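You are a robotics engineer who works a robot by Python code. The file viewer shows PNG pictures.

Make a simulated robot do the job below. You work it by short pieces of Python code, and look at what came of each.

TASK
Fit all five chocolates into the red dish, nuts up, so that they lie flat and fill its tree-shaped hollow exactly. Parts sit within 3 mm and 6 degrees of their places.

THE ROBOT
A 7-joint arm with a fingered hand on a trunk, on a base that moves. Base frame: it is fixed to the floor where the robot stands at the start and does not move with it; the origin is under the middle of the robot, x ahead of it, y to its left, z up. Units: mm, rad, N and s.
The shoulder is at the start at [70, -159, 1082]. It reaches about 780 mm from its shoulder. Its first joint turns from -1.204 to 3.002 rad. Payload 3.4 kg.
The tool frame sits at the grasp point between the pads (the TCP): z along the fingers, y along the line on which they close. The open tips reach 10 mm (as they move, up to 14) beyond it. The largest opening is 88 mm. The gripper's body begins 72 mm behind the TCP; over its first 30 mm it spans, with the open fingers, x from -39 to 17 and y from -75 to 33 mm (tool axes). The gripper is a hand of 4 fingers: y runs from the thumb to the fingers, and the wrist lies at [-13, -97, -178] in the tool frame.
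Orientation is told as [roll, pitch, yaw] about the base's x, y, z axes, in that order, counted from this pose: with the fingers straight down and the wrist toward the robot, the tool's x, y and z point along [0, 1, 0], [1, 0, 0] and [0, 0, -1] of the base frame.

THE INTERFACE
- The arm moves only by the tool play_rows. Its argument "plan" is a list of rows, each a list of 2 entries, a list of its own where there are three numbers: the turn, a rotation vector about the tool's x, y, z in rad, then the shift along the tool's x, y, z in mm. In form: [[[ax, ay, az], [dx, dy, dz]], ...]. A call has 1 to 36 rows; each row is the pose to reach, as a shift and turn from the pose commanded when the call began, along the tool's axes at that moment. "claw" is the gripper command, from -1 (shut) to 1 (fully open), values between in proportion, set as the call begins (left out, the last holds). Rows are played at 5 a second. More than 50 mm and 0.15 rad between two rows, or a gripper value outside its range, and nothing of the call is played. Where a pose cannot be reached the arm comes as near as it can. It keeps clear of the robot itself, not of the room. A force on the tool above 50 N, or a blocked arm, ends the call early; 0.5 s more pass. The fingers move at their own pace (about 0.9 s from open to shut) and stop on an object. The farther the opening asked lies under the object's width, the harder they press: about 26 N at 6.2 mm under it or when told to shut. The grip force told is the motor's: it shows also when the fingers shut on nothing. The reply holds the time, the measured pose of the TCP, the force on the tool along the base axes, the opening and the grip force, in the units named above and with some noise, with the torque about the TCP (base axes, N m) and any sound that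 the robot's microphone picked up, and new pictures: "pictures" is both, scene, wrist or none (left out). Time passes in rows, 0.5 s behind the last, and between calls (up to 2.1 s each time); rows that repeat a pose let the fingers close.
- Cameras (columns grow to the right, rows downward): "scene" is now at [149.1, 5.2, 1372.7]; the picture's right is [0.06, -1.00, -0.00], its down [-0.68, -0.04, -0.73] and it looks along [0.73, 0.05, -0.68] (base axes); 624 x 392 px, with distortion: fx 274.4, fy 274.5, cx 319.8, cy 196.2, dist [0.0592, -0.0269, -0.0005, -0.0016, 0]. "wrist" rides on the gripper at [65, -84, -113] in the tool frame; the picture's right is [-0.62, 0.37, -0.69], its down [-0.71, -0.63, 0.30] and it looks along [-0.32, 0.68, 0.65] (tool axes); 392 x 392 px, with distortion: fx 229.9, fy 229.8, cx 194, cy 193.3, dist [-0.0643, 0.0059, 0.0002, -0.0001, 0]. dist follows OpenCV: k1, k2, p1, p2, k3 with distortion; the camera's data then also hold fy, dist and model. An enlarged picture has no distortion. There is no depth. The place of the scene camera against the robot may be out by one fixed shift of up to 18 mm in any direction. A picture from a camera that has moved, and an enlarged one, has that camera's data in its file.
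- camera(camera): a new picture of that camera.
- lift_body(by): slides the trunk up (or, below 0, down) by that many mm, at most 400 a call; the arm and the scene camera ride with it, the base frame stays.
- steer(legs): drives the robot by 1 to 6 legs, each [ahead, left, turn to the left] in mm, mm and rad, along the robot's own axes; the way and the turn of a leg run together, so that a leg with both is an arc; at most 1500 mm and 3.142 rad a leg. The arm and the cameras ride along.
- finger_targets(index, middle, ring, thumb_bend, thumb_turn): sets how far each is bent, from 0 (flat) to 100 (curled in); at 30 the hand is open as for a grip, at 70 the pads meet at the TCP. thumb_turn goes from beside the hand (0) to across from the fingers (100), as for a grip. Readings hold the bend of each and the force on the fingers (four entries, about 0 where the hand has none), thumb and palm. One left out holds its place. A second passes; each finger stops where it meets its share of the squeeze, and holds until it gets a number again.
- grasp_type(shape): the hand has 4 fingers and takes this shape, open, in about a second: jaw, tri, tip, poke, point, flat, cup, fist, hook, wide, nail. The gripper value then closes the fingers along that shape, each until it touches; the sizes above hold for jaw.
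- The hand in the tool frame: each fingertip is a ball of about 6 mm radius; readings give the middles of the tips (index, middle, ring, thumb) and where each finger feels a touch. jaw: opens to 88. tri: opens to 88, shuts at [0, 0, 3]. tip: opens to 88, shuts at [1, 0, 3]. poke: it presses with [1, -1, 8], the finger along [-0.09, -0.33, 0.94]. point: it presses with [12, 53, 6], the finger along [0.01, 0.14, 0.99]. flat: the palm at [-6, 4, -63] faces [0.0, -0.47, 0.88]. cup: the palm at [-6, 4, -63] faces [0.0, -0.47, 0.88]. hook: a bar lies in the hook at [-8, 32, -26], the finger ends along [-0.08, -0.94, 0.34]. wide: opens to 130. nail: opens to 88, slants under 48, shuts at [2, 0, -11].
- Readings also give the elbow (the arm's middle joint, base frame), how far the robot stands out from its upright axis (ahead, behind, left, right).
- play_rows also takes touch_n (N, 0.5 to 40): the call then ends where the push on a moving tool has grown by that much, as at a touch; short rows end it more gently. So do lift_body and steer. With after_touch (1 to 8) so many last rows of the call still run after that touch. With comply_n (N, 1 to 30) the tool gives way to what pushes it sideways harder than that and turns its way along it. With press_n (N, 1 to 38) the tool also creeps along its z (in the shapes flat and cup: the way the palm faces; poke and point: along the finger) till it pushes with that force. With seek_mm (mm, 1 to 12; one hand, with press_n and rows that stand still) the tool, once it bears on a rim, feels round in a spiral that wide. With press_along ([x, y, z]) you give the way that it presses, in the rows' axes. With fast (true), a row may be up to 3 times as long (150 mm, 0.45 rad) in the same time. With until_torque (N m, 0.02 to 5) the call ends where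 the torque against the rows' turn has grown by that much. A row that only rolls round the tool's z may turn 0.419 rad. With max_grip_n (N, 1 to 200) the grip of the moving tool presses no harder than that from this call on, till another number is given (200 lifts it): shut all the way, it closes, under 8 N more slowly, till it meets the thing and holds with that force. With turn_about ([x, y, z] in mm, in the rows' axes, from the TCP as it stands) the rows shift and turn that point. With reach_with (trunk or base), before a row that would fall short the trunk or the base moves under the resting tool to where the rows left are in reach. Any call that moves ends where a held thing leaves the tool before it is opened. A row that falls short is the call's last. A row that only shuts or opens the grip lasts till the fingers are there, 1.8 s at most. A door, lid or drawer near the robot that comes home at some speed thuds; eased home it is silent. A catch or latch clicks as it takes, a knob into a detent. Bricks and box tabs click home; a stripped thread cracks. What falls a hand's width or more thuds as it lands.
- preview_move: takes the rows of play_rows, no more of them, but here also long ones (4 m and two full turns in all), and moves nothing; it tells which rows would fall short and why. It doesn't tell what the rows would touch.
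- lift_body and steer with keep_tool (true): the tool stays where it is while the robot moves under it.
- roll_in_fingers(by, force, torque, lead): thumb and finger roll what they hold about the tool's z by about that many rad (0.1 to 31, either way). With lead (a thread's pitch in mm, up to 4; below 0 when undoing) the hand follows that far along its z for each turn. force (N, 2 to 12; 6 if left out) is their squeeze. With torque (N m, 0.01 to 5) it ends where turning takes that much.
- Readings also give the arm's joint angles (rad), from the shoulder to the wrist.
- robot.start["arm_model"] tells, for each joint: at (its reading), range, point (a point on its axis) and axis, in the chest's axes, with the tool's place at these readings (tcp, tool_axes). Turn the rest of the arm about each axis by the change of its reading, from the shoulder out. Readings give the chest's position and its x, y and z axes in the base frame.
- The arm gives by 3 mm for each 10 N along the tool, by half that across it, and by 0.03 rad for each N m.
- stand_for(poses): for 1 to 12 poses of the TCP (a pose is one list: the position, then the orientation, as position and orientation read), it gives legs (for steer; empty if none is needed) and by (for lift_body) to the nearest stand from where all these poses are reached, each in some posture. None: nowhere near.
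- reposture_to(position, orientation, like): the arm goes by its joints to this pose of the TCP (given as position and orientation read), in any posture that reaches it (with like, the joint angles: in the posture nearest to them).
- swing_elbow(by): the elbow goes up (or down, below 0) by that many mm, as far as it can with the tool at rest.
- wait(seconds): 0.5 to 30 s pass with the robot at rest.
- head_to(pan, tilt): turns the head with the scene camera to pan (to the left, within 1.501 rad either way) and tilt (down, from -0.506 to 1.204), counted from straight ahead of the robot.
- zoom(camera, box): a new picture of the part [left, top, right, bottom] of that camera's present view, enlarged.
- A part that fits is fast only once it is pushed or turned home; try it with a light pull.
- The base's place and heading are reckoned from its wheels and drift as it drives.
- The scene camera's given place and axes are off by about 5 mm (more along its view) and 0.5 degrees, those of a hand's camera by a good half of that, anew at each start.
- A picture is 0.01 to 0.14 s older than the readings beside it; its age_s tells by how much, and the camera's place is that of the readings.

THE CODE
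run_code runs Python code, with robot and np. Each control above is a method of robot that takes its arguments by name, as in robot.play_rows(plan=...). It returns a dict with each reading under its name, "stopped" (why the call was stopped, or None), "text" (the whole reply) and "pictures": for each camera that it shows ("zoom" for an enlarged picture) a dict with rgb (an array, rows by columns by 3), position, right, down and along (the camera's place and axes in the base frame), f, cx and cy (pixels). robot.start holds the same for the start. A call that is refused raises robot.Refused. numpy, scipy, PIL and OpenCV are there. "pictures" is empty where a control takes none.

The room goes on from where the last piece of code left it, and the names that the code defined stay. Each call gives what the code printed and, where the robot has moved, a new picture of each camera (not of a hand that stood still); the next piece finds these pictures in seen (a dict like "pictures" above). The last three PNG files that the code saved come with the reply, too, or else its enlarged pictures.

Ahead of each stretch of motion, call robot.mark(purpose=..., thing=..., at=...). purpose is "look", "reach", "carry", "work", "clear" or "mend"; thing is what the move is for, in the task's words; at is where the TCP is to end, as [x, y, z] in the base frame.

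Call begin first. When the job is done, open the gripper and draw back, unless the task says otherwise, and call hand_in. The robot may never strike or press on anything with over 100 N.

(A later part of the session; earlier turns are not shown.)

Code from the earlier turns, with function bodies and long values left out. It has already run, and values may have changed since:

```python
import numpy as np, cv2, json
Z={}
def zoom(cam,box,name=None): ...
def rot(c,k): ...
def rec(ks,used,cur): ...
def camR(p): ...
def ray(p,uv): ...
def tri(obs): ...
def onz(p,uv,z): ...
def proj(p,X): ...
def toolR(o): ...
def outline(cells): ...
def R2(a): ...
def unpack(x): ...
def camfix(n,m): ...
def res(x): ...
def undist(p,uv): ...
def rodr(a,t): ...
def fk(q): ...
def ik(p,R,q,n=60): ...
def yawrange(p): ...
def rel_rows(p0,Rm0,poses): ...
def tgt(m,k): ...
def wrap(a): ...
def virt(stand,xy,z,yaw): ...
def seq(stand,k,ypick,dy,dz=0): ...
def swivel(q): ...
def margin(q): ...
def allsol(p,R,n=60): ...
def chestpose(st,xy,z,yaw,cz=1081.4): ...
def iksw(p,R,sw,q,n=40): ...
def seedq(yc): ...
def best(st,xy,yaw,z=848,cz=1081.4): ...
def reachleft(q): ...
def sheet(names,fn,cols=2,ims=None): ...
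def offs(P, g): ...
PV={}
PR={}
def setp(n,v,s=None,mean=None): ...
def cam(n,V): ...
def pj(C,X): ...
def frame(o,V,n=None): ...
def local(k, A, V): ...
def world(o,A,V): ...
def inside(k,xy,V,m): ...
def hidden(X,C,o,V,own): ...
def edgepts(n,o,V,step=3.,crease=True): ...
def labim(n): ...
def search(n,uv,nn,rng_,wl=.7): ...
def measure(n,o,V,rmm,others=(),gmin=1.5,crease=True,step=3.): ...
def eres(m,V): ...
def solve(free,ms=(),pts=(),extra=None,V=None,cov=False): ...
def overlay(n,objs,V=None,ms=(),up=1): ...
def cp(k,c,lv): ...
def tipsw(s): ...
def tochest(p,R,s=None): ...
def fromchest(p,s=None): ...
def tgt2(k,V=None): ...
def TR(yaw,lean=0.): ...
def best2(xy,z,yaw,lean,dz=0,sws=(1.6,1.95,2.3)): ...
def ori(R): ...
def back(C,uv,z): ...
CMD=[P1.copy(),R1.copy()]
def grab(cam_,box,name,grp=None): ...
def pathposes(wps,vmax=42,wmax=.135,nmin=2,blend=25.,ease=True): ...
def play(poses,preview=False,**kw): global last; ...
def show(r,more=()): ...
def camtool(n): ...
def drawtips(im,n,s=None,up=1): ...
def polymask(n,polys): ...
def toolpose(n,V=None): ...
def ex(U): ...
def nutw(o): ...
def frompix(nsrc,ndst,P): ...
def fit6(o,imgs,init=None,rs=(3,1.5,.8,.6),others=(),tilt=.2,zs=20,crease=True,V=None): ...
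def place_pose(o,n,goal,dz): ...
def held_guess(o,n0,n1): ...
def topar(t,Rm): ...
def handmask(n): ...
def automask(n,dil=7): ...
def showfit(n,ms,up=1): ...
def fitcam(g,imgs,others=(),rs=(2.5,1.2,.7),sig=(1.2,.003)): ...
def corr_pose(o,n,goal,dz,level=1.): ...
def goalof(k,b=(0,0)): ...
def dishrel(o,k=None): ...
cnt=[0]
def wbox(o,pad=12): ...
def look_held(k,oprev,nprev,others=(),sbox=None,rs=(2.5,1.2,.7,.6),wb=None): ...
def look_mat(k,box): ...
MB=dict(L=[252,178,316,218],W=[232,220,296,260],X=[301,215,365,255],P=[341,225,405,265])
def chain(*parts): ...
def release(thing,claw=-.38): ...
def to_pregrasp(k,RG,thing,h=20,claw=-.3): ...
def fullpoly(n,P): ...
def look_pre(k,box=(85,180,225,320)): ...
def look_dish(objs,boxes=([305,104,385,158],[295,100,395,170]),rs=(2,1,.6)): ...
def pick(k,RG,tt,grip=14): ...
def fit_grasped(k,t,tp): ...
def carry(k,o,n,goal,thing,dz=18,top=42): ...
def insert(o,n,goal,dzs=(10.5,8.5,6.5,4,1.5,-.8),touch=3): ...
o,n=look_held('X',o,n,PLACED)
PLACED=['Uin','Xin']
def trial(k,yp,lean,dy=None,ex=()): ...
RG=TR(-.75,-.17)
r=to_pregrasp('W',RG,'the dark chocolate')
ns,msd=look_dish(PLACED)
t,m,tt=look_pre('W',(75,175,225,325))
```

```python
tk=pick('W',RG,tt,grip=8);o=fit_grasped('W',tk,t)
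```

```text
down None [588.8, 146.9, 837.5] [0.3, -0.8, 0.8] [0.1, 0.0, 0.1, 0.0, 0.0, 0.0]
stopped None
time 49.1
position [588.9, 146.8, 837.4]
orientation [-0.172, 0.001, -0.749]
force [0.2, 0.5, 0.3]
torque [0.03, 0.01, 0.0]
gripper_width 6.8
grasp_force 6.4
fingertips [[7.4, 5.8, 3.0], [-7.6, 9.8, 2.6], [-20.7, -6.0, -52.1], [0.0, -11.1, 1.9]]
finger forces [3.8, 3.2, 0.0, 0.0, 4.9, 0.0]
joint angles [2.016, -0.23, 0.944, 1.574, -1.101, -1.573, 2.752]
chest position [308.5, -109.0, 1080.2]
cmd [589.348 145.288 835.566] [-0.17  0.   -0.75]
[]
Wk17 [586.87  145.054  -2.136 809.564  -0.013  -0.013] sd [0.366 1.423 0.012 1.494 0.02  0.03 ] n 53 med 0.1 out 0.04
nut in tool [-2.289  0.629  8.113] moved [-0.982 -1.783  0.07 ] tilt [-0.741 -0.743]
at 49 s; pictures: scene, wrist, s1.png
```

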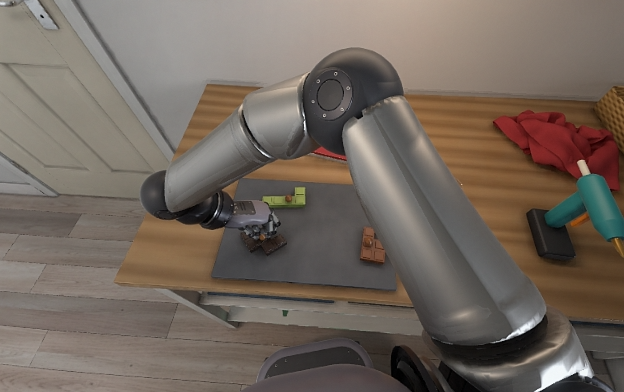

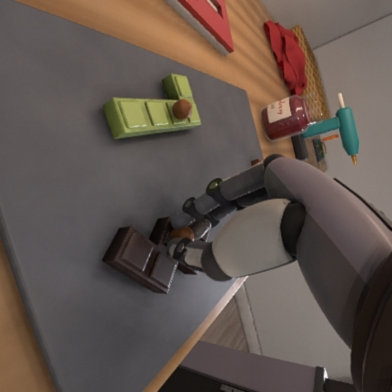

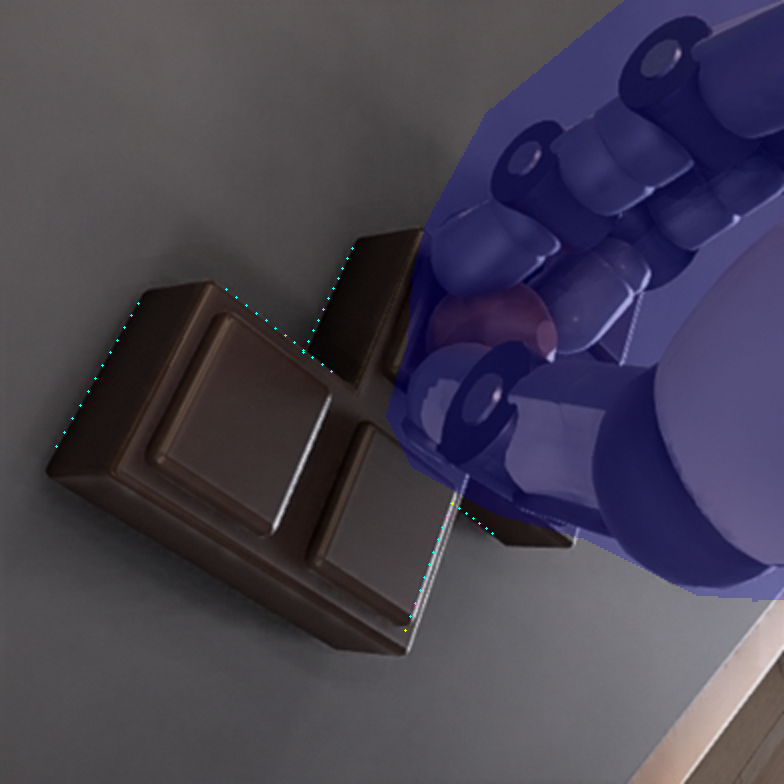

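```python
_measure=measure
def measure(n,o,V,rmm,others=(),gmin=None,crease=True,step=3.):
    return _measure(n,o,V,rmm,others,(.7 if o[0]=='W' else 1.5) if gmin is None else gmin,crease,step)
pp=[(tk,o,cp('W',c,l),np.array(uv)/2,1.) for c,l,uv in[((-1.5,-.5),1,(212,281)),((-1.5,-.5),0,(143,292)),((-1.5,-1.5),1,(113,475)),((-1.5,-1.5),0,(46,472)),((.5,-1.5),1,(408,656)),((-.5,.5),1,(422,227)),((-.5,.5),0,(355,240)),((1.5,-.5),1,(577,544))]]
PR[o]=(PR[o][0],np.array([20,20,.5,5,.1,.1]))
solve([o],pts=pp);print(PV[o]);tt,Rt=toolpose(tk,PV);print('nut in tool',Rt.T@(nutw(o)-tt))
ms=fit6(o,[tk],None,rs=(.8,.6,.5),crease=False);print('nut in tool',Rt.T@(nutw(o)-tt))
grab('scene',[232,215,296,255],'kWs','gkWs')
sheet(None,'s1.png',2,[showfit(tk,ms,2),overlay('kWs',[o])])
```

```text
[586.086 145.471  -2.134 810.508  -0.012   0.027]
nut in tool [-2.154  0.355  7.138]
Wk17 [586.18  146.958  -2.141 811.831  -0.009   0.025] sd [0.339 0.782 0.01  0.978 0.014 0.025] n 76 med 0.03 out 0.0
nut in tool [-1.319 -0.577  5.651]
at 49 s; pictures: s1.png
```

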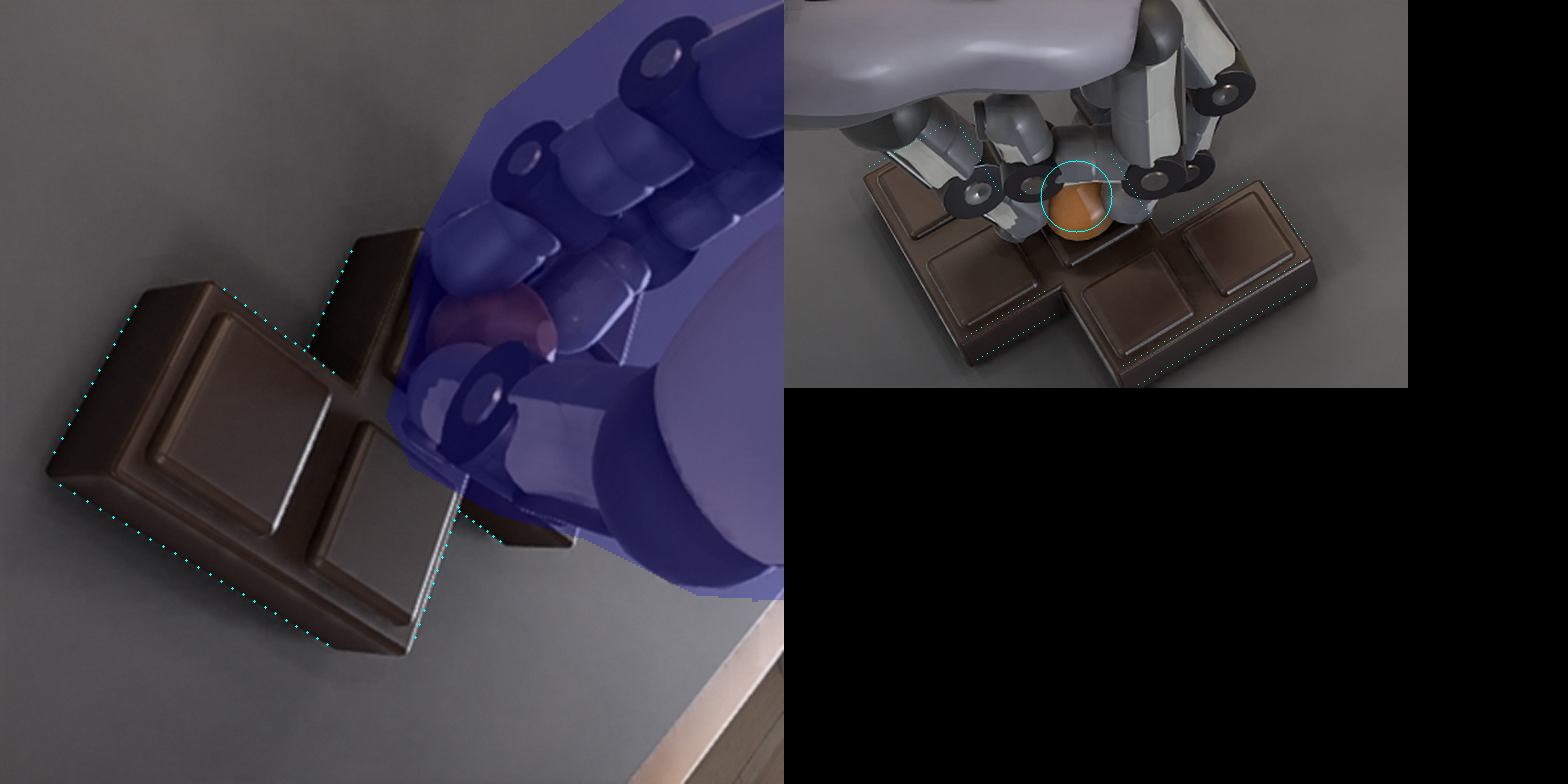

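```python
r=carry('W',o,tk,goalof('W',(0,0)),'the dark chocolate',dz=33,top=44)
```

```text
22 every row is in reach [952.079 129.625 868.692] [-0.17   0.     1.499]
stopped None
time 54.8
position [952.3, 131.0, 868.1]
orientation [-0.168, 0.0, 1.492]
force [0.3, -1.0, 0.0]
torque [-0.03, 0.0, 0.01]
gripper_width 5.9
grasp_force 7.9
fingertips [[7.4, 5.8, 3.0], [-7.6, 9.8, 2.6], [-20.8, -2.9, -55.3], [-0.4, -10.0, 1.6]]
finger forces [3.8, 4.7, 0.1, 0.0, 6.5, 0.0]
joint angles [1.691, 0.562, 1.18, 0.972, -0.99, -0.752, -0.782]
chest position [309.4, -109.4, 1080.8]
cmd [952.079 129.625 868.692] [-0.17   0.     1.499]
[]
at 55 s; pictures: scene, wrist
```

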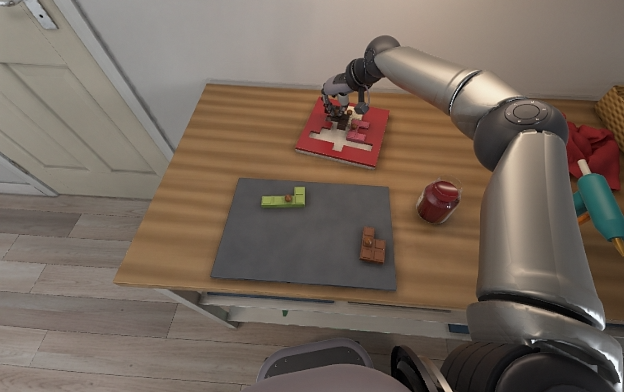

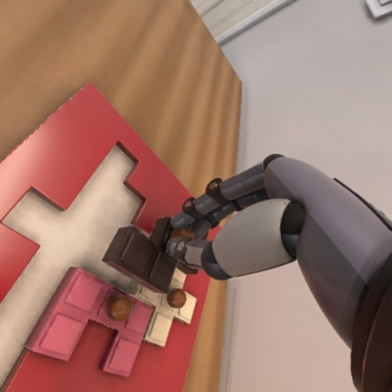

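```python
def automask(n,dil=6):
    L=labim(n);m=((L[...,1]<3.2)&(L[...,2]<6)&(L[...,0]<66)&(L[...,0]>6)).astype(np.uint8)
    m=cv2.morphologyEx(m,cv2.MORPH_OPEN,np.ones((5,5),np.uint8));m=cv2.morphologyEx(m,cv2.MORPH_CLOSE,np.ones((13,13),np.uint8))
    Z[n]['mask']=cv2.dilate(m,np.ones((2*dil+1,2*dil+1),np.uint8))>0
SB=[312,100,368,138];WB2=[0,80,200,280];WB3=[10,190,212,392];WB1=[95,195,215,315]
o,n=look_held('W',o,tk,PLACED,rs=(3,2,1.2,.7,.5),wb=WB1)
```

```text
gh18w [ 0.984 -1.208  1.676 -0.001 -0.001  0.   ] n 307 med 0.07 out 0.04
gh18s [ 0.307  0.484 -0.273 -0.     0.001  0.   ] n 362 med 0.05 out 0.12
expected [955.193 131.312   0.103 842.593  -0.008  -0.02 ]
Wh18 [955.196 131.589   0.105 842.088  -0.007  -0.014] sd [0.345 0.154 0.003 0.373 0.006 0.007] n 255 med 0.08 out 0.08
nut in tool [-1.335 -0.313  6.164] rel dish [-2.929  0.772 -0.224] dz 31.706095456403773 tilt deg [-0.423 -0.819]
at 55 s; pictures: s1.png, s2.png
```

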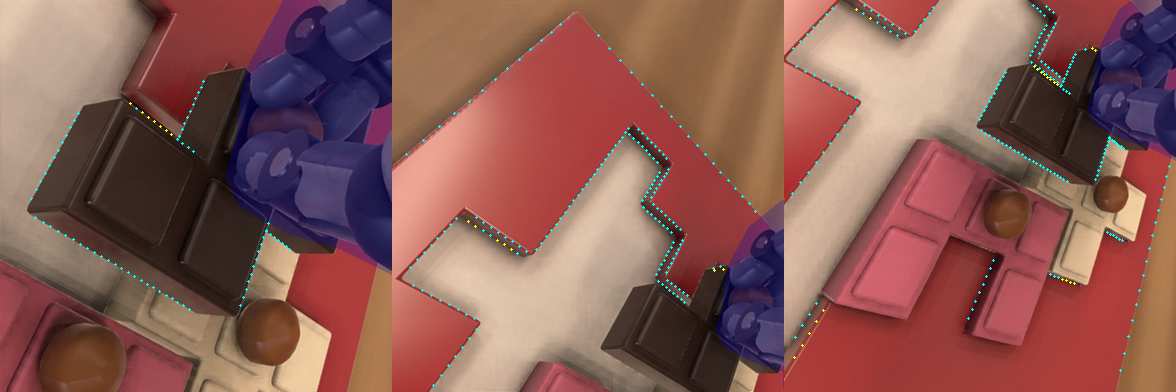

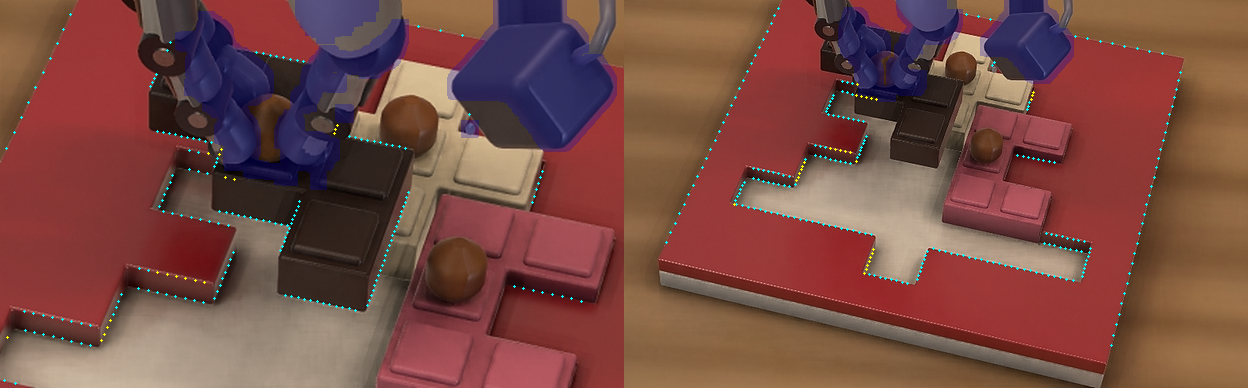

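```python
def fit_placed(t,objs,held=None):
    ns=[t+x for x in('w1','w3','s1','s2')];oth=['D']+list(objs)+([held] if held else [])
    for ob in objs:
        for rmm in(1.5,.8,.5):
            mm=[m for m in(measure(n,ob,PV,rmm,step=2,others=oth,crease=(ob[0]!='W')) for n in ns) if m is not None and len(m['A'])];sd=solve([ob],mm,cov=True)
        e=np.concatenate([eres(m,PV)/m['sc'] for m in mm]);print(ob,dishrel(ob),sd[ob],'n',len(e),'med',np.median(np.abs(e)).round(2),'out',np.mean(np.abs(e)>.4).round(2))
fit_placed(n[:-2],PLACED,o)
GW=goalof('W',(0,0))
pa,Ra=corr_pose(o,n,GW,26);pn,Rn=corr_pose(o,n,GW,14)
ps=pathposes([(pa,Ra),(pn,Rn)],vmax=8,wmax=.06,blend=2)
r=play(ps,touch_n=3);show(r)
o,n=look_held('W',o,n,PLACED,rs=(1.5,1,.7,.5),wb=WB1)
```

```text
Uin [ 0.892 -0.765  0.032] [0.057 0.033 0.001] n 407 med 0.06 out 0.0
Xin [ 0.048  0.49  -0.235] [0.094 0.169 0.006] n 156 med 0.11 out 0.18
stopped None
time 56.2
position [952.8, 127.1, 850.0]
orientation [-0.153, -0.005, 1.504]
force [0.0, -0.6, -0.3]
torque [-0.03, 0.0, 0.03]
gripper_width 5.6
grasp_force 5.2
fingertips [[7.4, 5.8, 3.0], [-7.6, 9.8, 2.6], [-20.8, -2.9, -55.3], [-1.3, -10.8, 3.5]]
finger forces [2.8, 4.0, 0.0, 0.1, 5.0, 0.0]
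joint angles [1.648, 0.559, 1.194, 0.944, -0.962, -0.744, -0.833]
chest position [309.4, -109.4, 1080.8]
cmd [951.996 126.43  851.025] [-0.155 -0.006  1.503]
[]
gh19w [ 0.674 -0.32   0.942 -0.001 -0.001 -0.   ] n 256 med 0.08 out 0.0
gh19s [ 0.413  0.637 -0.22  -0.001  0.001  0.   ] n 323 med 0.04 out 0.05
expected [955.001 129.089   0.114 824.057  -0.004   0.001]
Wh19 [955.646 129.281   0.144 823.699   0.01   -0.006] sd [0.314 0.159 0.003 0.349 0.005 0.006] n 226 med 0.05 out 0.04
nut in tool [-1.779 -0.37   6.595] rel dish [-0.586  0.969  2.062] dz 13.317210810714982 tilt deg [ 0.597 -0.338]
at 56 s; pictures: scene, wrist, s1.png, s2.png
```

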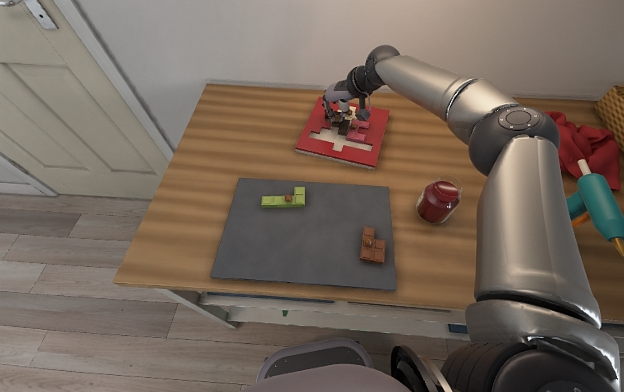

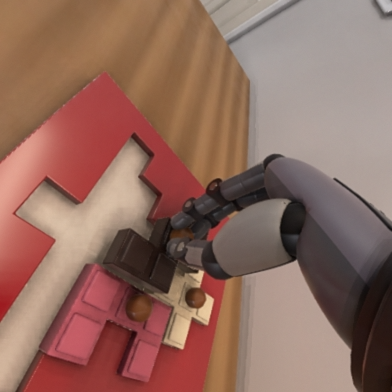

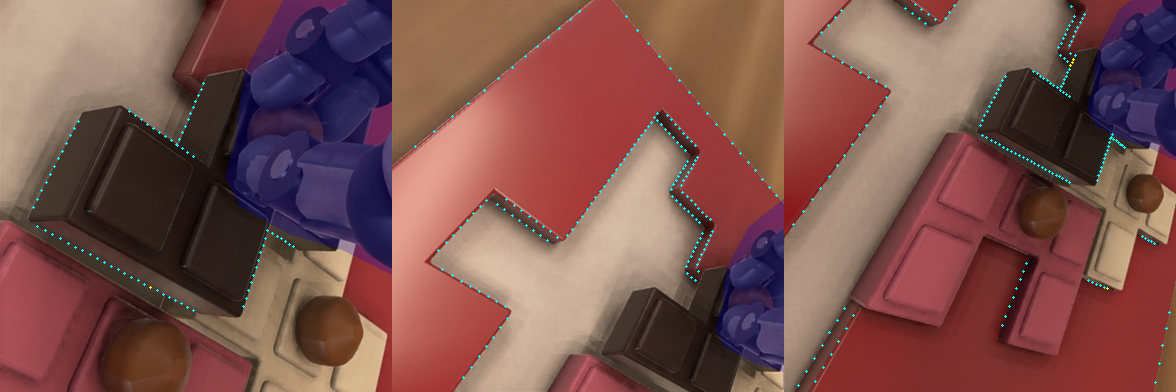

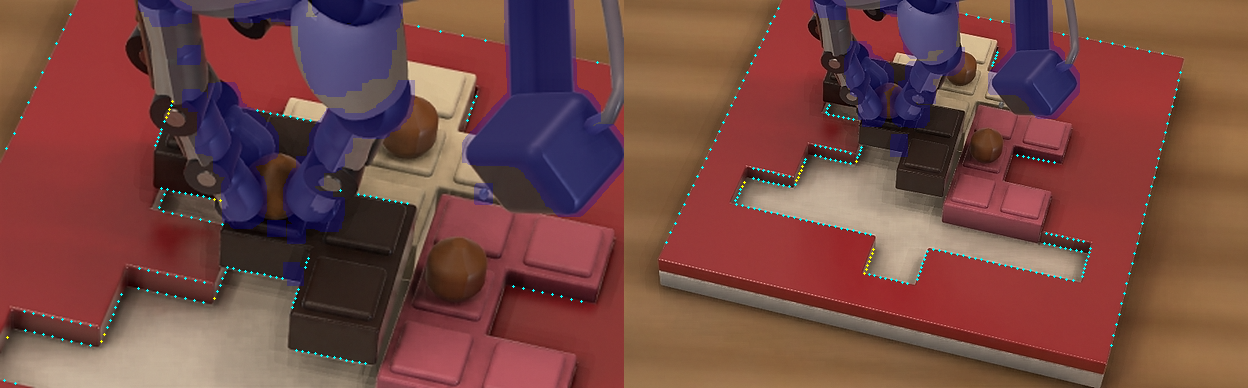

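```python
GW=goalof('W',(.1,.2))
r=insert(o,n,GW,dzs=(13.2,12.8,11,9))
o,n=look_held('W',o,n,PLACED,rs=(1.5,1,.7,.5),wb=WB1)
```

```text
stopped None
time 57.3
position [951.6, 126.7, 849.1]
orientation [-0.148, 0.009, 1.465]
force [0.1, 0.1, -0.2]
torque [-0.03, -0.01, 0.01]
gripper_width 5.6
grasp_force 5.8
fingertips [[7.4, 5.8, 3.0], [-7.6, 9.8, 2.6], [-20.8, -2.9, -55.3], [-1.3, -10.8, 3.5]]
finger forces [2.8, 4.0, 0.0, 0.0, 4.9, 0.0]
joint angles [1.662, 0.555, 1.162, 0.96, -0.977, -0.726, -0.768]
chest position [309.4, -109.4, 1080.8]
cmd [951.485 126.034 846.719] [-0.15   0.004  1.467]
[]
gh20w [ 0.029 -1.572  1.461 -0.001  0.    -0.001] n 253 med 0.06 out 0.02
gh20s [ 0.381  0.587 -0.238 -0.001  0.001  0.   ] n 317 med 0.04 out 0.05
expected [954.756 128.503   0.107 821.142  -0.      0.   ]
Wh20 [954.942 128.516   0.106 820.943  -0.003  -0.001] sd [0.336 0.157 0.003 0.375 0.006 0.007] n 215 med 0.07 out 0.02
nut in tool [-1.899 -0.288  6.814] rel dish [ 0.098  0.187 -0.162] dz 10.560681771805207 tilt deg [-0.15  -0.063]
at 57 s; pictures: scene, wrist, s1.png, s2.png
```

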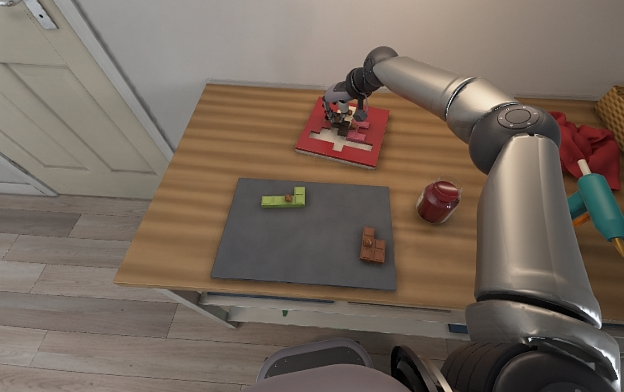

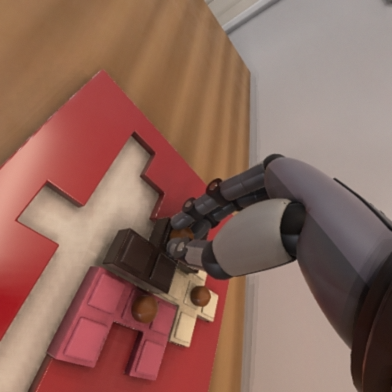

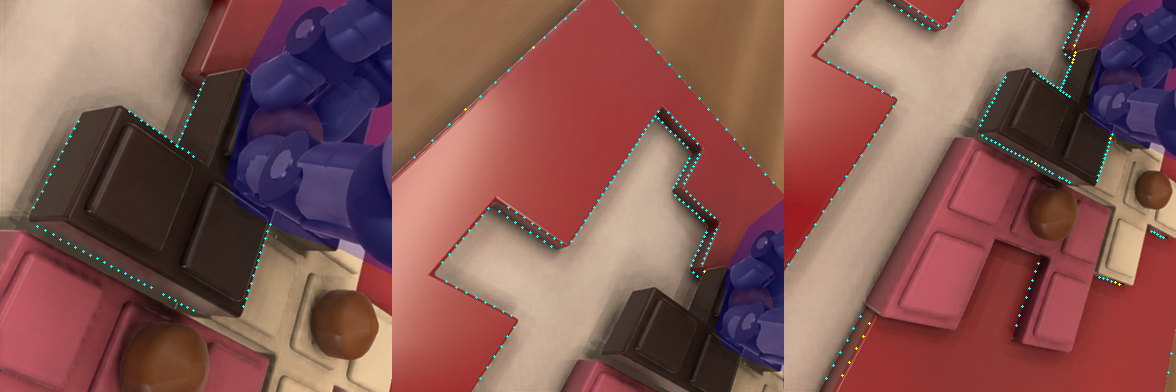

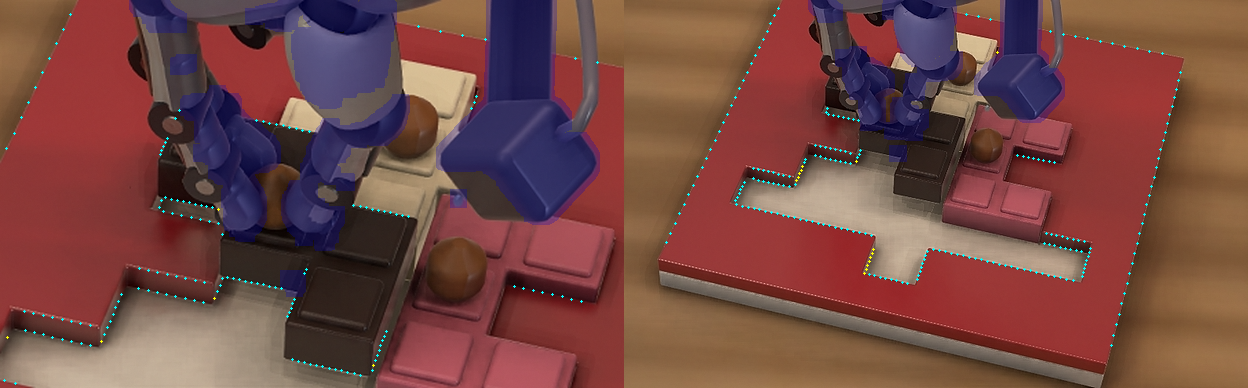

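```python
r=insert(o,n,GW,dzs=(8.5,6.5,4.5,2.3,.3))
o,n=look_held('W',o,n,PLACED,rs=(1.5,1,.7,.5),wb=WB1)
```

```text
stopped None
time 58.6
position [951.9, 126.9, 836.1]
orientation [-0.148, 0.008, 1.465]
force [0.2, -0.6, -0.5]
torque [0.02, 0.04, 0.01]
gripper_width 5.6
grasp_force 5.2
fingertips [[7.4, 5.8, 3.0], [-7.6, 9.8, 2.6], [-20.8, -2.9, -55.3], [-1.3, -10.8, 3.5]]
finger forces [2.9, 4.0, 0.0, 0.0, 4.9, 0.1]
joint angles [1.637, 0.546, 1.164, 0.942, -0.97, -0.712, -0.787]
chest position [309.4, -109.4, 1080.8]
cmd [951.526 125.956 836.463] [-0.149  0.002  1.47 ]
[]
gh21w [ 1.339 -1.053  1.6   -0.    -0.001 -0.   ] n 229 med 0.06 out 0.02
gh21s [ 0.346  0.629 -0.225 -0.001  0.     0.   ] n 303 med 0.04 out 0.06
expected [955.562 128.704   0.106 810.089  -0.003   0.001]
Wh21 [955.153 128.157   0.107 810.833  -0.025  -0.015] sd [0.495 0.26  0.005 0.638 0.01  0.012] n 123 med 0.12 out 0.01
nut in tool [-1.305 -0.485  5.985] rel dish [ 0.478  0.357 -0.059] dz 0.45072655312310417 tilt deg [-1.41  -0.875]
at 59 s; pictures: scene, wrist, s1.png, s2.png
```

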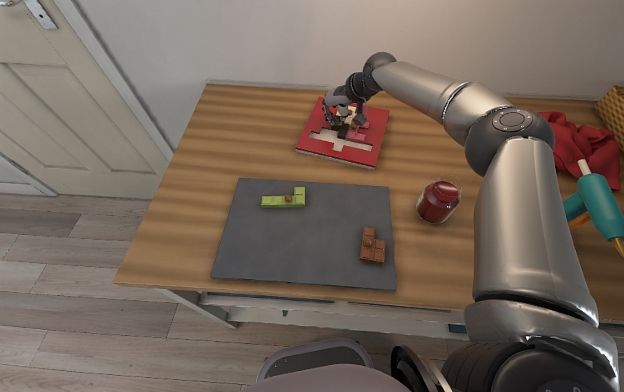

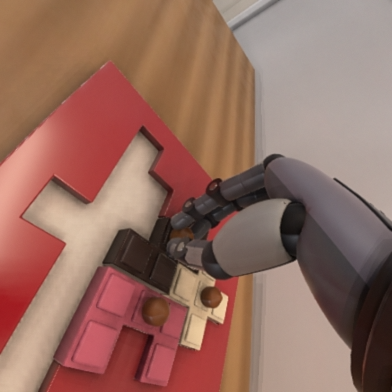

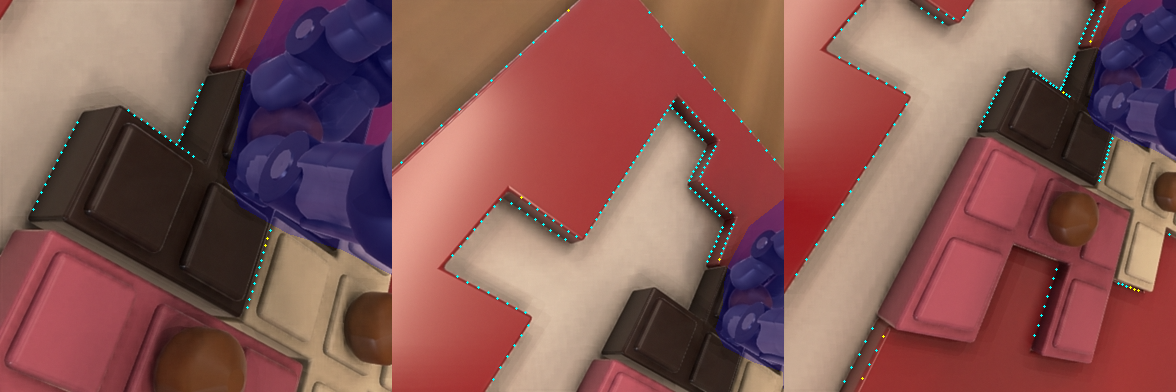

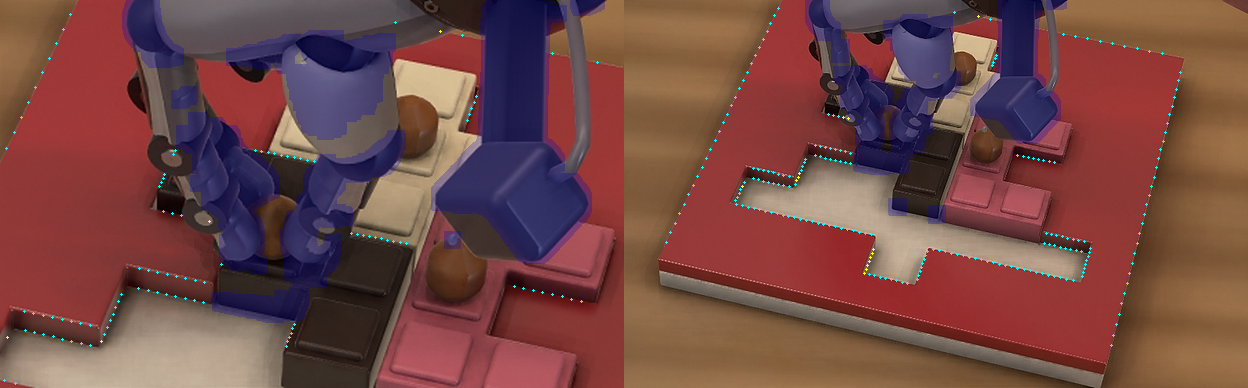

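```python
setp('Win',PV[o][:3]);PLACED=['Uin','Xin','Win']
look_mat('L',MB['L']);look_mat('P',MB['P'])
for lean in(-.08,-.17):
    for yp in(-1.,-.85,-.7,-.55): trial('L',yp,lean,ex=[(.17,0),(0,.1),(.17,.1)])
```

```text
L [688.262 138.743  -1.142] change [-0.027 -0.019  0.001] med 0.05 out 0.0
P [660.898 -55.924  -1.357] change [-0.005 -0.022 -0.001] med 0.06 out 0.0
L -1.0 -0.08 1.82 every row is in reach
L -0.85 -0.08 1.97 every row is in reach
L -0.7 -0.08 2.12 would fall short: row 21 (row 21: the arm is stretched; short by 1.0 mm and 0.07 rad; no clear posture reaches the last pose from here; it does with the base 100.0 mm ahe
L -0.55 -0.08 2.27 would fall short: row 20, 21 (row 20: the arm is stretched; short by 4.0 mm and 0.105 rad; no clear posture reaches the last pose from here; it does with the base 100.0 m
L -1.0 -0.17 1.82 every row is in reach
L -0.85 -0.17 1.97 every row is in reach
L -0.7 -0.17 2.12 every row is in reach
L -0.55 -0.17 2.27 would fall short: row 21 (row 21: the arm is stretched; short by 1.0 mm and 0.052 rad; no clear posture reaches the last pose from here; it does with the base 100.0 mm ah
at 59 s; pictures: scene, wrist, 214_zoom.png, 215_zoom.png
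```

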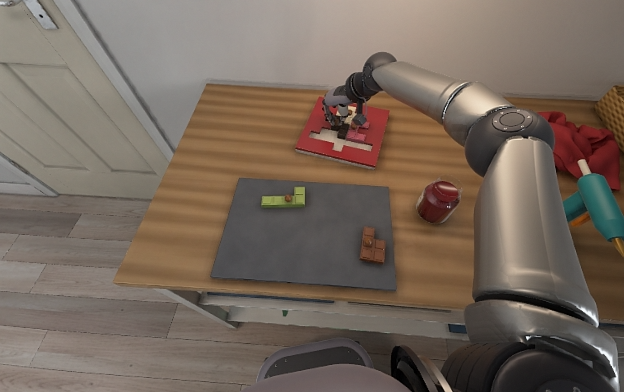

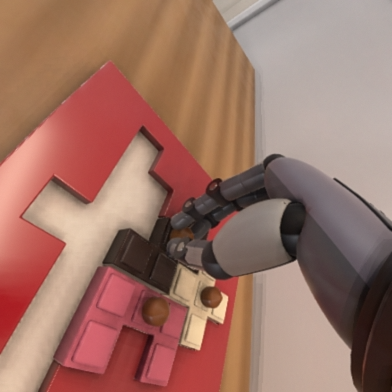

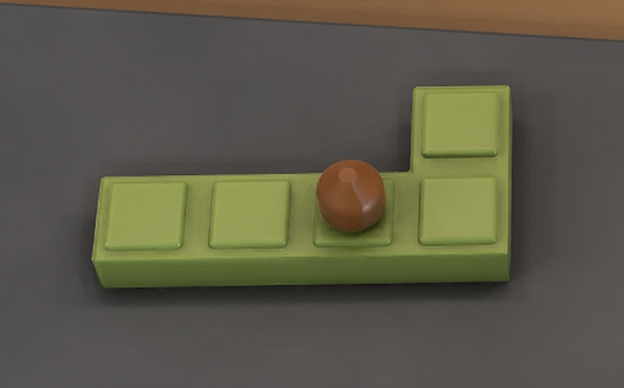

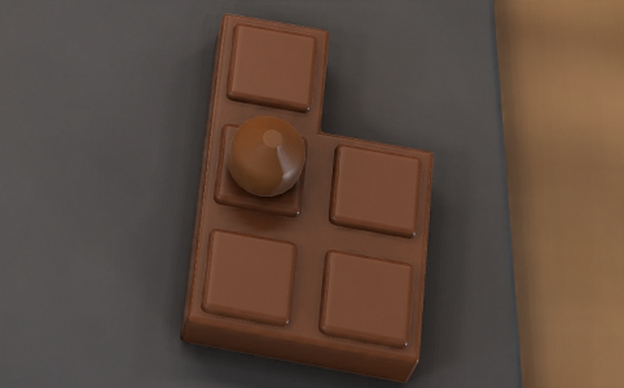

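```python
r=release('the dark chocolate',claw=-.48);print(r['gripper_width'],r['force'],r['finger forces'])
RG=TR(-.85,-.12);NUTT=np.array([0,-.8,4.9])
r=to_pregrasp('L',RG,'the green chocolate');show(r)
t,m,tt=look_pre('L',(70,180,240,350))
sheet(None,'s1.png',1,[showfit(t,[m],2)])
```

```text
20.3 [0.3, -0.3, 0.1] [0.0, 0.0, 0.0, 0.0, 0.0, 0.1]
20 every row is in reach
stopped None
time 66.1
position [689.4, 137.5, 857.4]
orientation [-0.118, 0.0, -0.849]
force [-0.2, 0.0, 0.3]
torque [-0.02, -0.01, 0.0]
gripper_width 26.7
grasp_force 0.1
fingertips [[7.9, 21.5, 4.2], [-6.6, 22.2, 3.2], [-21.2, -5.6, -47.0], [0.2, -22.6, 3.1]]
finger forces [0.1, 0.0, 0.0, 0.0, 0.0, 0.0]
joint angles [2.082, -0.117, 0.785, 1.478, -1.091, -1.522, 2.585]
chest position [308.4, -109.3, 1080.4]
cmd [689.258 138.548 855.306] [-0.12  0.   -0.85]
[]
[ 0.23   0.252  1.218 -0.     0.     0.   ] n 134 med 0.04 out 0.0 true-cmd [-1.049  0.243  0.073] nut in tool [ 2.968  0.033 24.761]
at 66 s; pictures: scene, wrist, s1.png
```

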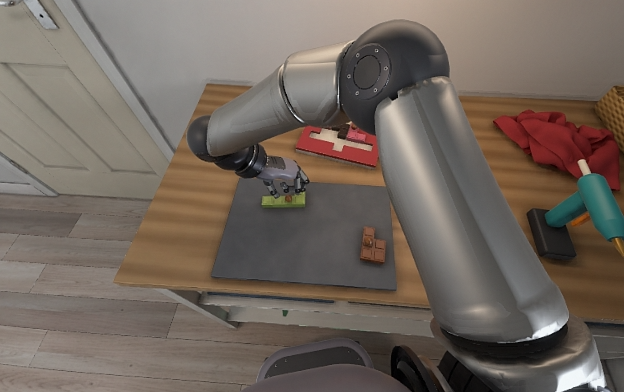

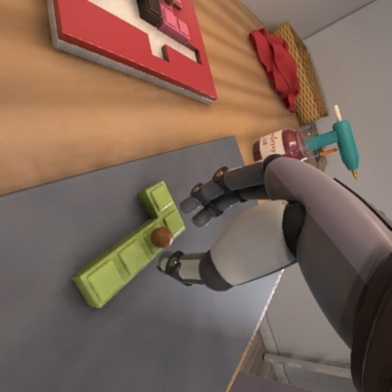

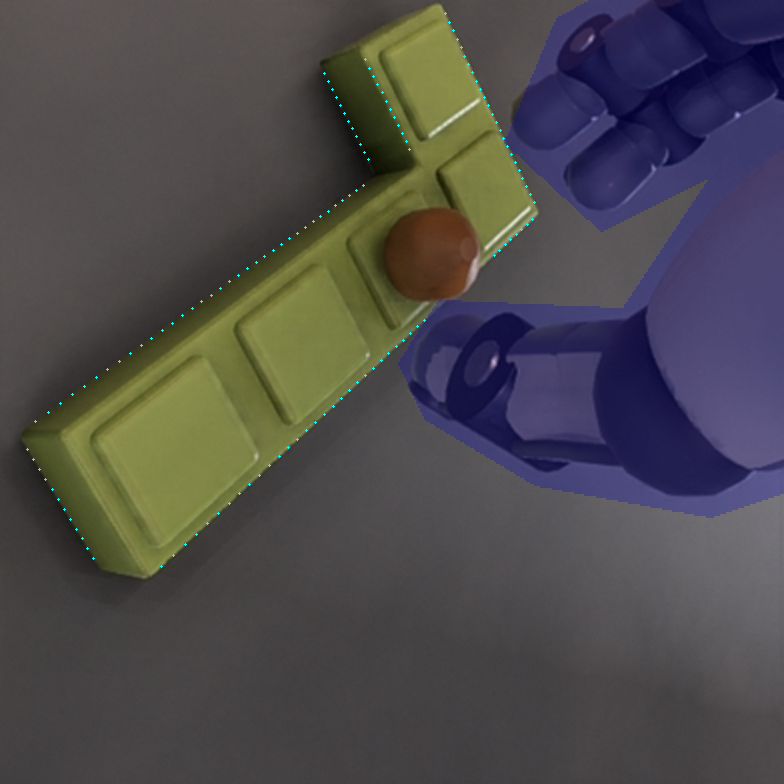

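```python
NUTT=np.array([0,-.8,5.1])
def pick(k,RG,tt,grip=8,box=(95,175,235,315)):
    off=(tt-CMD[0])*np.array([.75,.75,0]);g=nutw(k)-RG@NUTT-off
    r=play(pathposes([(g,RG)],vmax=8,ease=False),touch_n=4);print('down',r['stopped'],r['position'],r['force'],r['finger forces'])
    assert not r['stopped']
    r=play([(g,RG)]*4,claw=-1,max_grip_n=grip);show(r)
    cnt[0]+=1;t='k%d'%cnt[0];gg='g'+t;grab('wrist',box,t,gg);handmask(t)
    return t
tk=pick('L',RG,tt,grip=8,box=(70,170,235,335));o=fit_grasped('L',tk,t)
```

```text
down None [690.5, 139.3, 836.5] [0.3, 0.5, 2.5] [1.9, 0.1, 0.1, 0.0, 0.0, 0.1]
stopped None
time 69.5
position [688.9, 137.8, 835.9]
orientation [-0.118, -0.002, -0.849]
force [0.4, 0.4, 0.3]
torque [0.02, -0.02, 0.03]
gripper_width 5.7
grasp_force 5.6
fingertips [[7.2, 7.3, 2.9], [-7.3, 10.6, 3.5], [-21.2, -4.8, -52.0], [-0.4, -9.7, 3.0]]
finger forces [2.9, 4.1, 0.1, 0.1, 6.0, 0.0]
joint angles [2.04, -0.14, 0.756, 1.459, -1.103, -1.487, 2.597]
chest position [308.3, -109.3, 1080.4]
cmd [690.063 138.382 835.505] [-0.12  0.   -0.85]
[]
Lk25 [689.327 137.237  -1.161 810.787   0.001   0.004] sd [0.219 0.435 0.007 0.767 0.016 0.021] n 110 med 0.03 out 0.0
nut in tool [-0.811  0.109  4.17 ] moved [ 1.038 -1.524 -0.019] tilt [0.079 0.217]
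at 69 s; pictures: scene, wrist, s1.png
```

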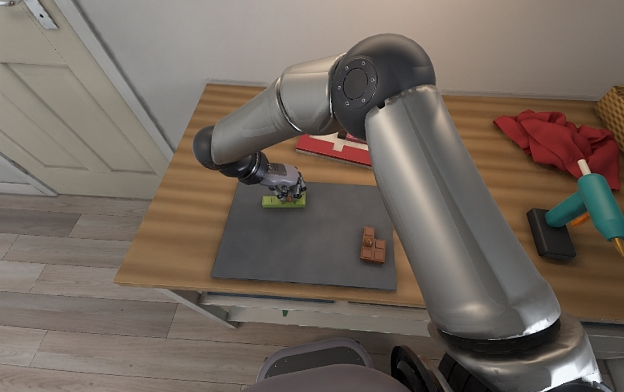

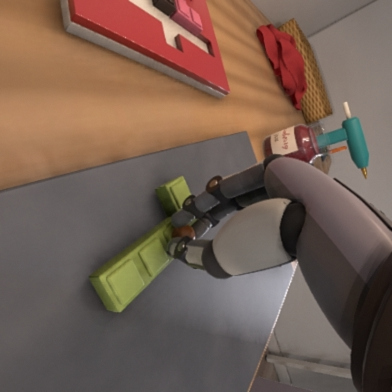

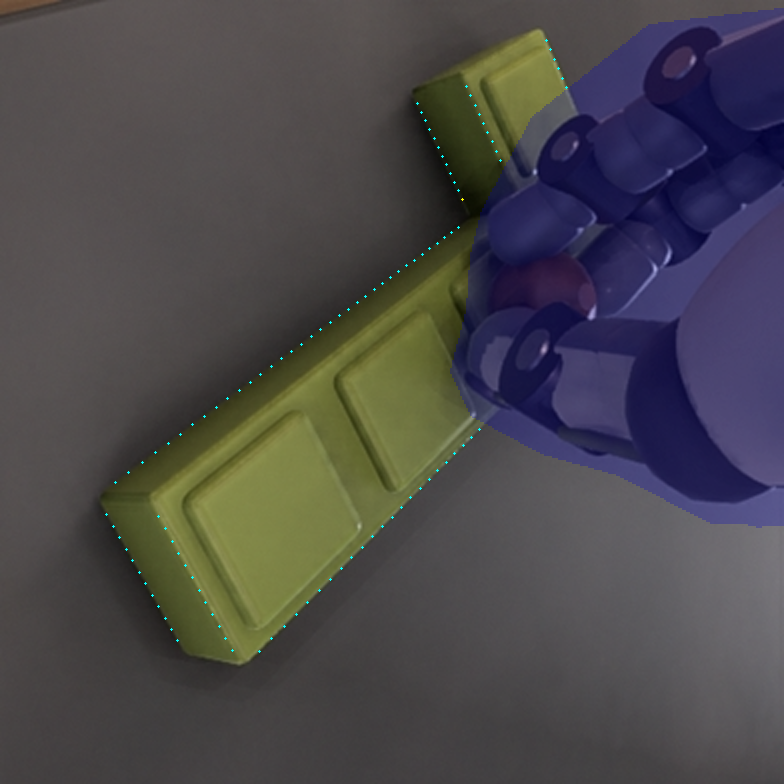

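```python
r=carry('L',o,tk,goalof('L',(0,-.3)),'the green chocolate',dz=22,top=44)
SB=[318,120,380,160];WB1=[75,170,230,325];WB2=[0,60,210,270];WB3=[0,180,212,392]
o,n=look_held('L',o,tk,PLACED,rs=(4,2.5,1.2,.7,.5),wb=WB1)
fit_placed(n[:-2],PLACED,o)
```

```text
27 every row is in reach [910.713  75.039 856.406] [-0.12  -0.     1.991]
stopped None
time 75.3
position [911.5, 75.7, 856.3]
orientation [-0.12, 0.003, 1.99]
force [-0.3, -0.2, -0.1]
torque [0.02, 0.01, 0.0]
gripper_width 3.0
grasp_force 7.7
fingertips [[8.3, 7.1, 3.4], [-6.6, 10.2, 3.7], [-20.9, -3.2, -54.6], [-0.6, -10.8, 2.9]]
finger forces [3.7, 6.2, 0.1, 0.0, 7.7, 0.0]
joint angles [1.672, 0.688, 1.192, 1.023, -0.714, -1.037, -1.412]
chest position [309.7, -111.0, 1081.4]
cmd [910.713  75.039 856.406] [-0.12   0.     1.991]
[]
gh26w [ 1.091 -0.466  1.14  -0.001 -0.    -0.001] n 135 med 0.07 out 0.0
gh26s [-0.297 -1.146 -0.215  0.001 -0.001  0.   ] n 319 med 0.08 out 0.04
expected [912.749  78.779   1.678 831.799  -0.006  -0.007]
Lh26 [914.451  80.112   1.671 829.854   0.018  -0.087] sd [0.143 0.123 0.004 0.2   0.005 0.007] n 370 med 0.13 out 0.02
nut in tool [-1.018  0.854  6.23 ] rel dish [-4.183  2.713 -0.465] dz 19.472079144306804 tilt deg [ 1.015 -4.972]
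Uin [ 0.75  -0.319 -0.091] [0.102 0.083 0.004] n 223 med 0.09 out 0.05
Xin [-0.205  1.091 -0.289] [0.808 0.31  0.031] n 44 med 0.16 out 0.07
Win [-0.042  1.302  0.509] [0.144 0.104 0.006] n 84 med 0.14 out 0.06
at 75 s; pictures: scene, wrist, s1.png, s2.png
```

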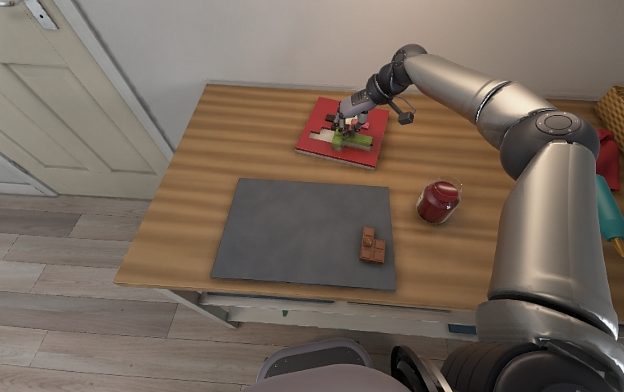

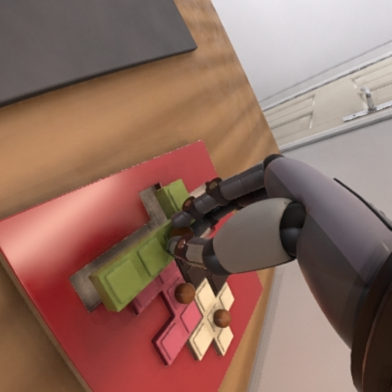

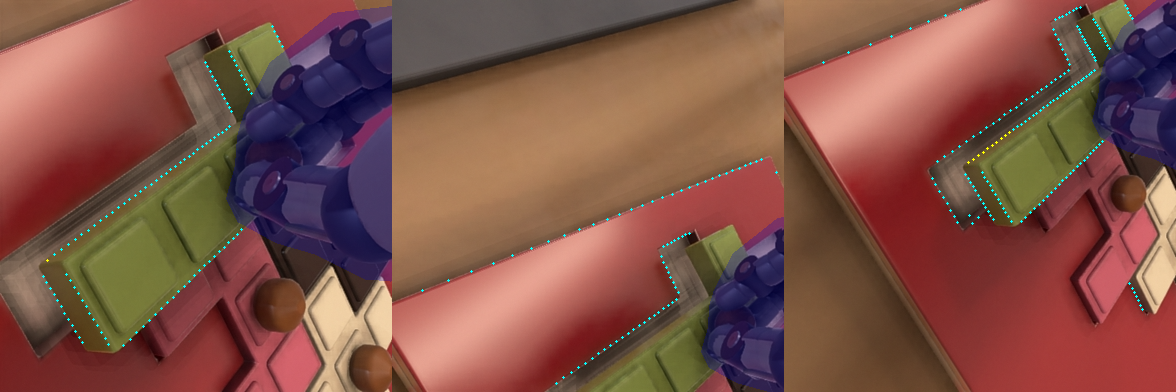

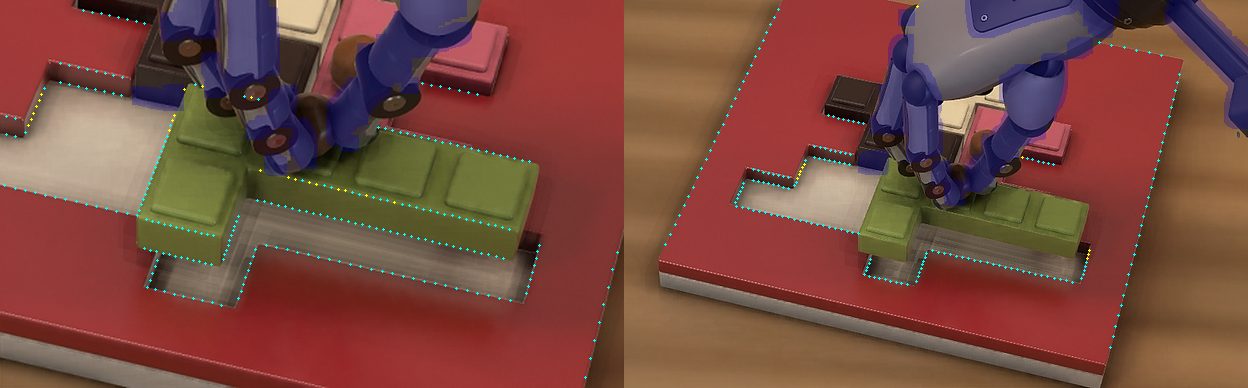

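```python
def joint(t,o,placed,extra_imgs=(),rs=(1,.6,.5)):
    gw,gs='g'+t+'w','g'+t+'s';ns=[t+x for x in('w1','w2','w3','s1','s2')]+list(extra_imgs);objs=['D',o]+list(placed)
    for ob in placed: PR[ob]=(PV[ob].copy(),np.array([1,1,.02]))
    for rmm in rs:
        ms=[m for m in(measure(n,ob,PV,rmm,step=2.5,others=objs,crease=(ob[0]!='W')) for n in ns for ob in objs) if m is not None and len(m['A'])]
        sd=solve([gw,gs,o]+list(placed),ms,cov=True)
    for ob in objs:
        for c in'ws':
            mm=[m for m in ms if m['o']==ob and Z[m['n']]['cam'][0]==c]
            if mm: e=np.concatenate([eres(m,PV)/m['sc'] for m in mm]);print('  ',ob,c,len(e),np.median(np.abs(e)).round(2),np.mean(np.abs(e)>.4).round(2),end=';')
        print('' if ob=='D' else dishrel(ob))
    tt,Rt=toolpose(t+'w1',PV);print(PV[gw],PV[gs]);print('nut in tool',Rt.T@(nutw(o)-tt),'rel dish',dishrel(o),'dz',PV[o][3]-PV['zf'][0],'tilt deg',np.degrees(PV[o][4:]),'sd',sd[o])
    sheet(None,'s1.png',3,[showfit(t+n,ms) for n in('w1','w2','w3')]);sheet(None,'s2.png',2,[showfit(t+n,ms) for n in('s1','s2')])
    return ms
ms=joint(n[:-2],o,PLACED)
```

```text
D w 229 0.09 0.0;   D s 352 0.08 0.04;
   Lh26 w 217 0.09 0.0;   Lh26 s 239 0.11 0.07;[-3.957  2.699 -0.939]
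   Uin w 112 0.08 0.0;   Uin s 60 0.07 0.0;[ 0.789 -0.644  0.029]
   Xin w 35 0.06 0.0;   Xin s 3 0.74 1.0;[ 0.001  0.589 -0.177]
   Win w 22 0.1 0.0;   Win s 44 0.1 0.02;[-0.065  1.     0.669]
[ 0.853 -0.327  1.591 -0.001 -0.    -0.001] [-0.273 -1.397 -0.341  0.002 -0.001  0.001]
nut in tool [-0.886  0.637  5.621] rel dish [-3.957  2.699 -0.939] dz 19.588587717269434 tilt deg [ 0.547 -5.228] sd [0.14  0.13  0.004 0.204 0.005 0.006]
at 75 s; pictures: s1.png, s2.png
```

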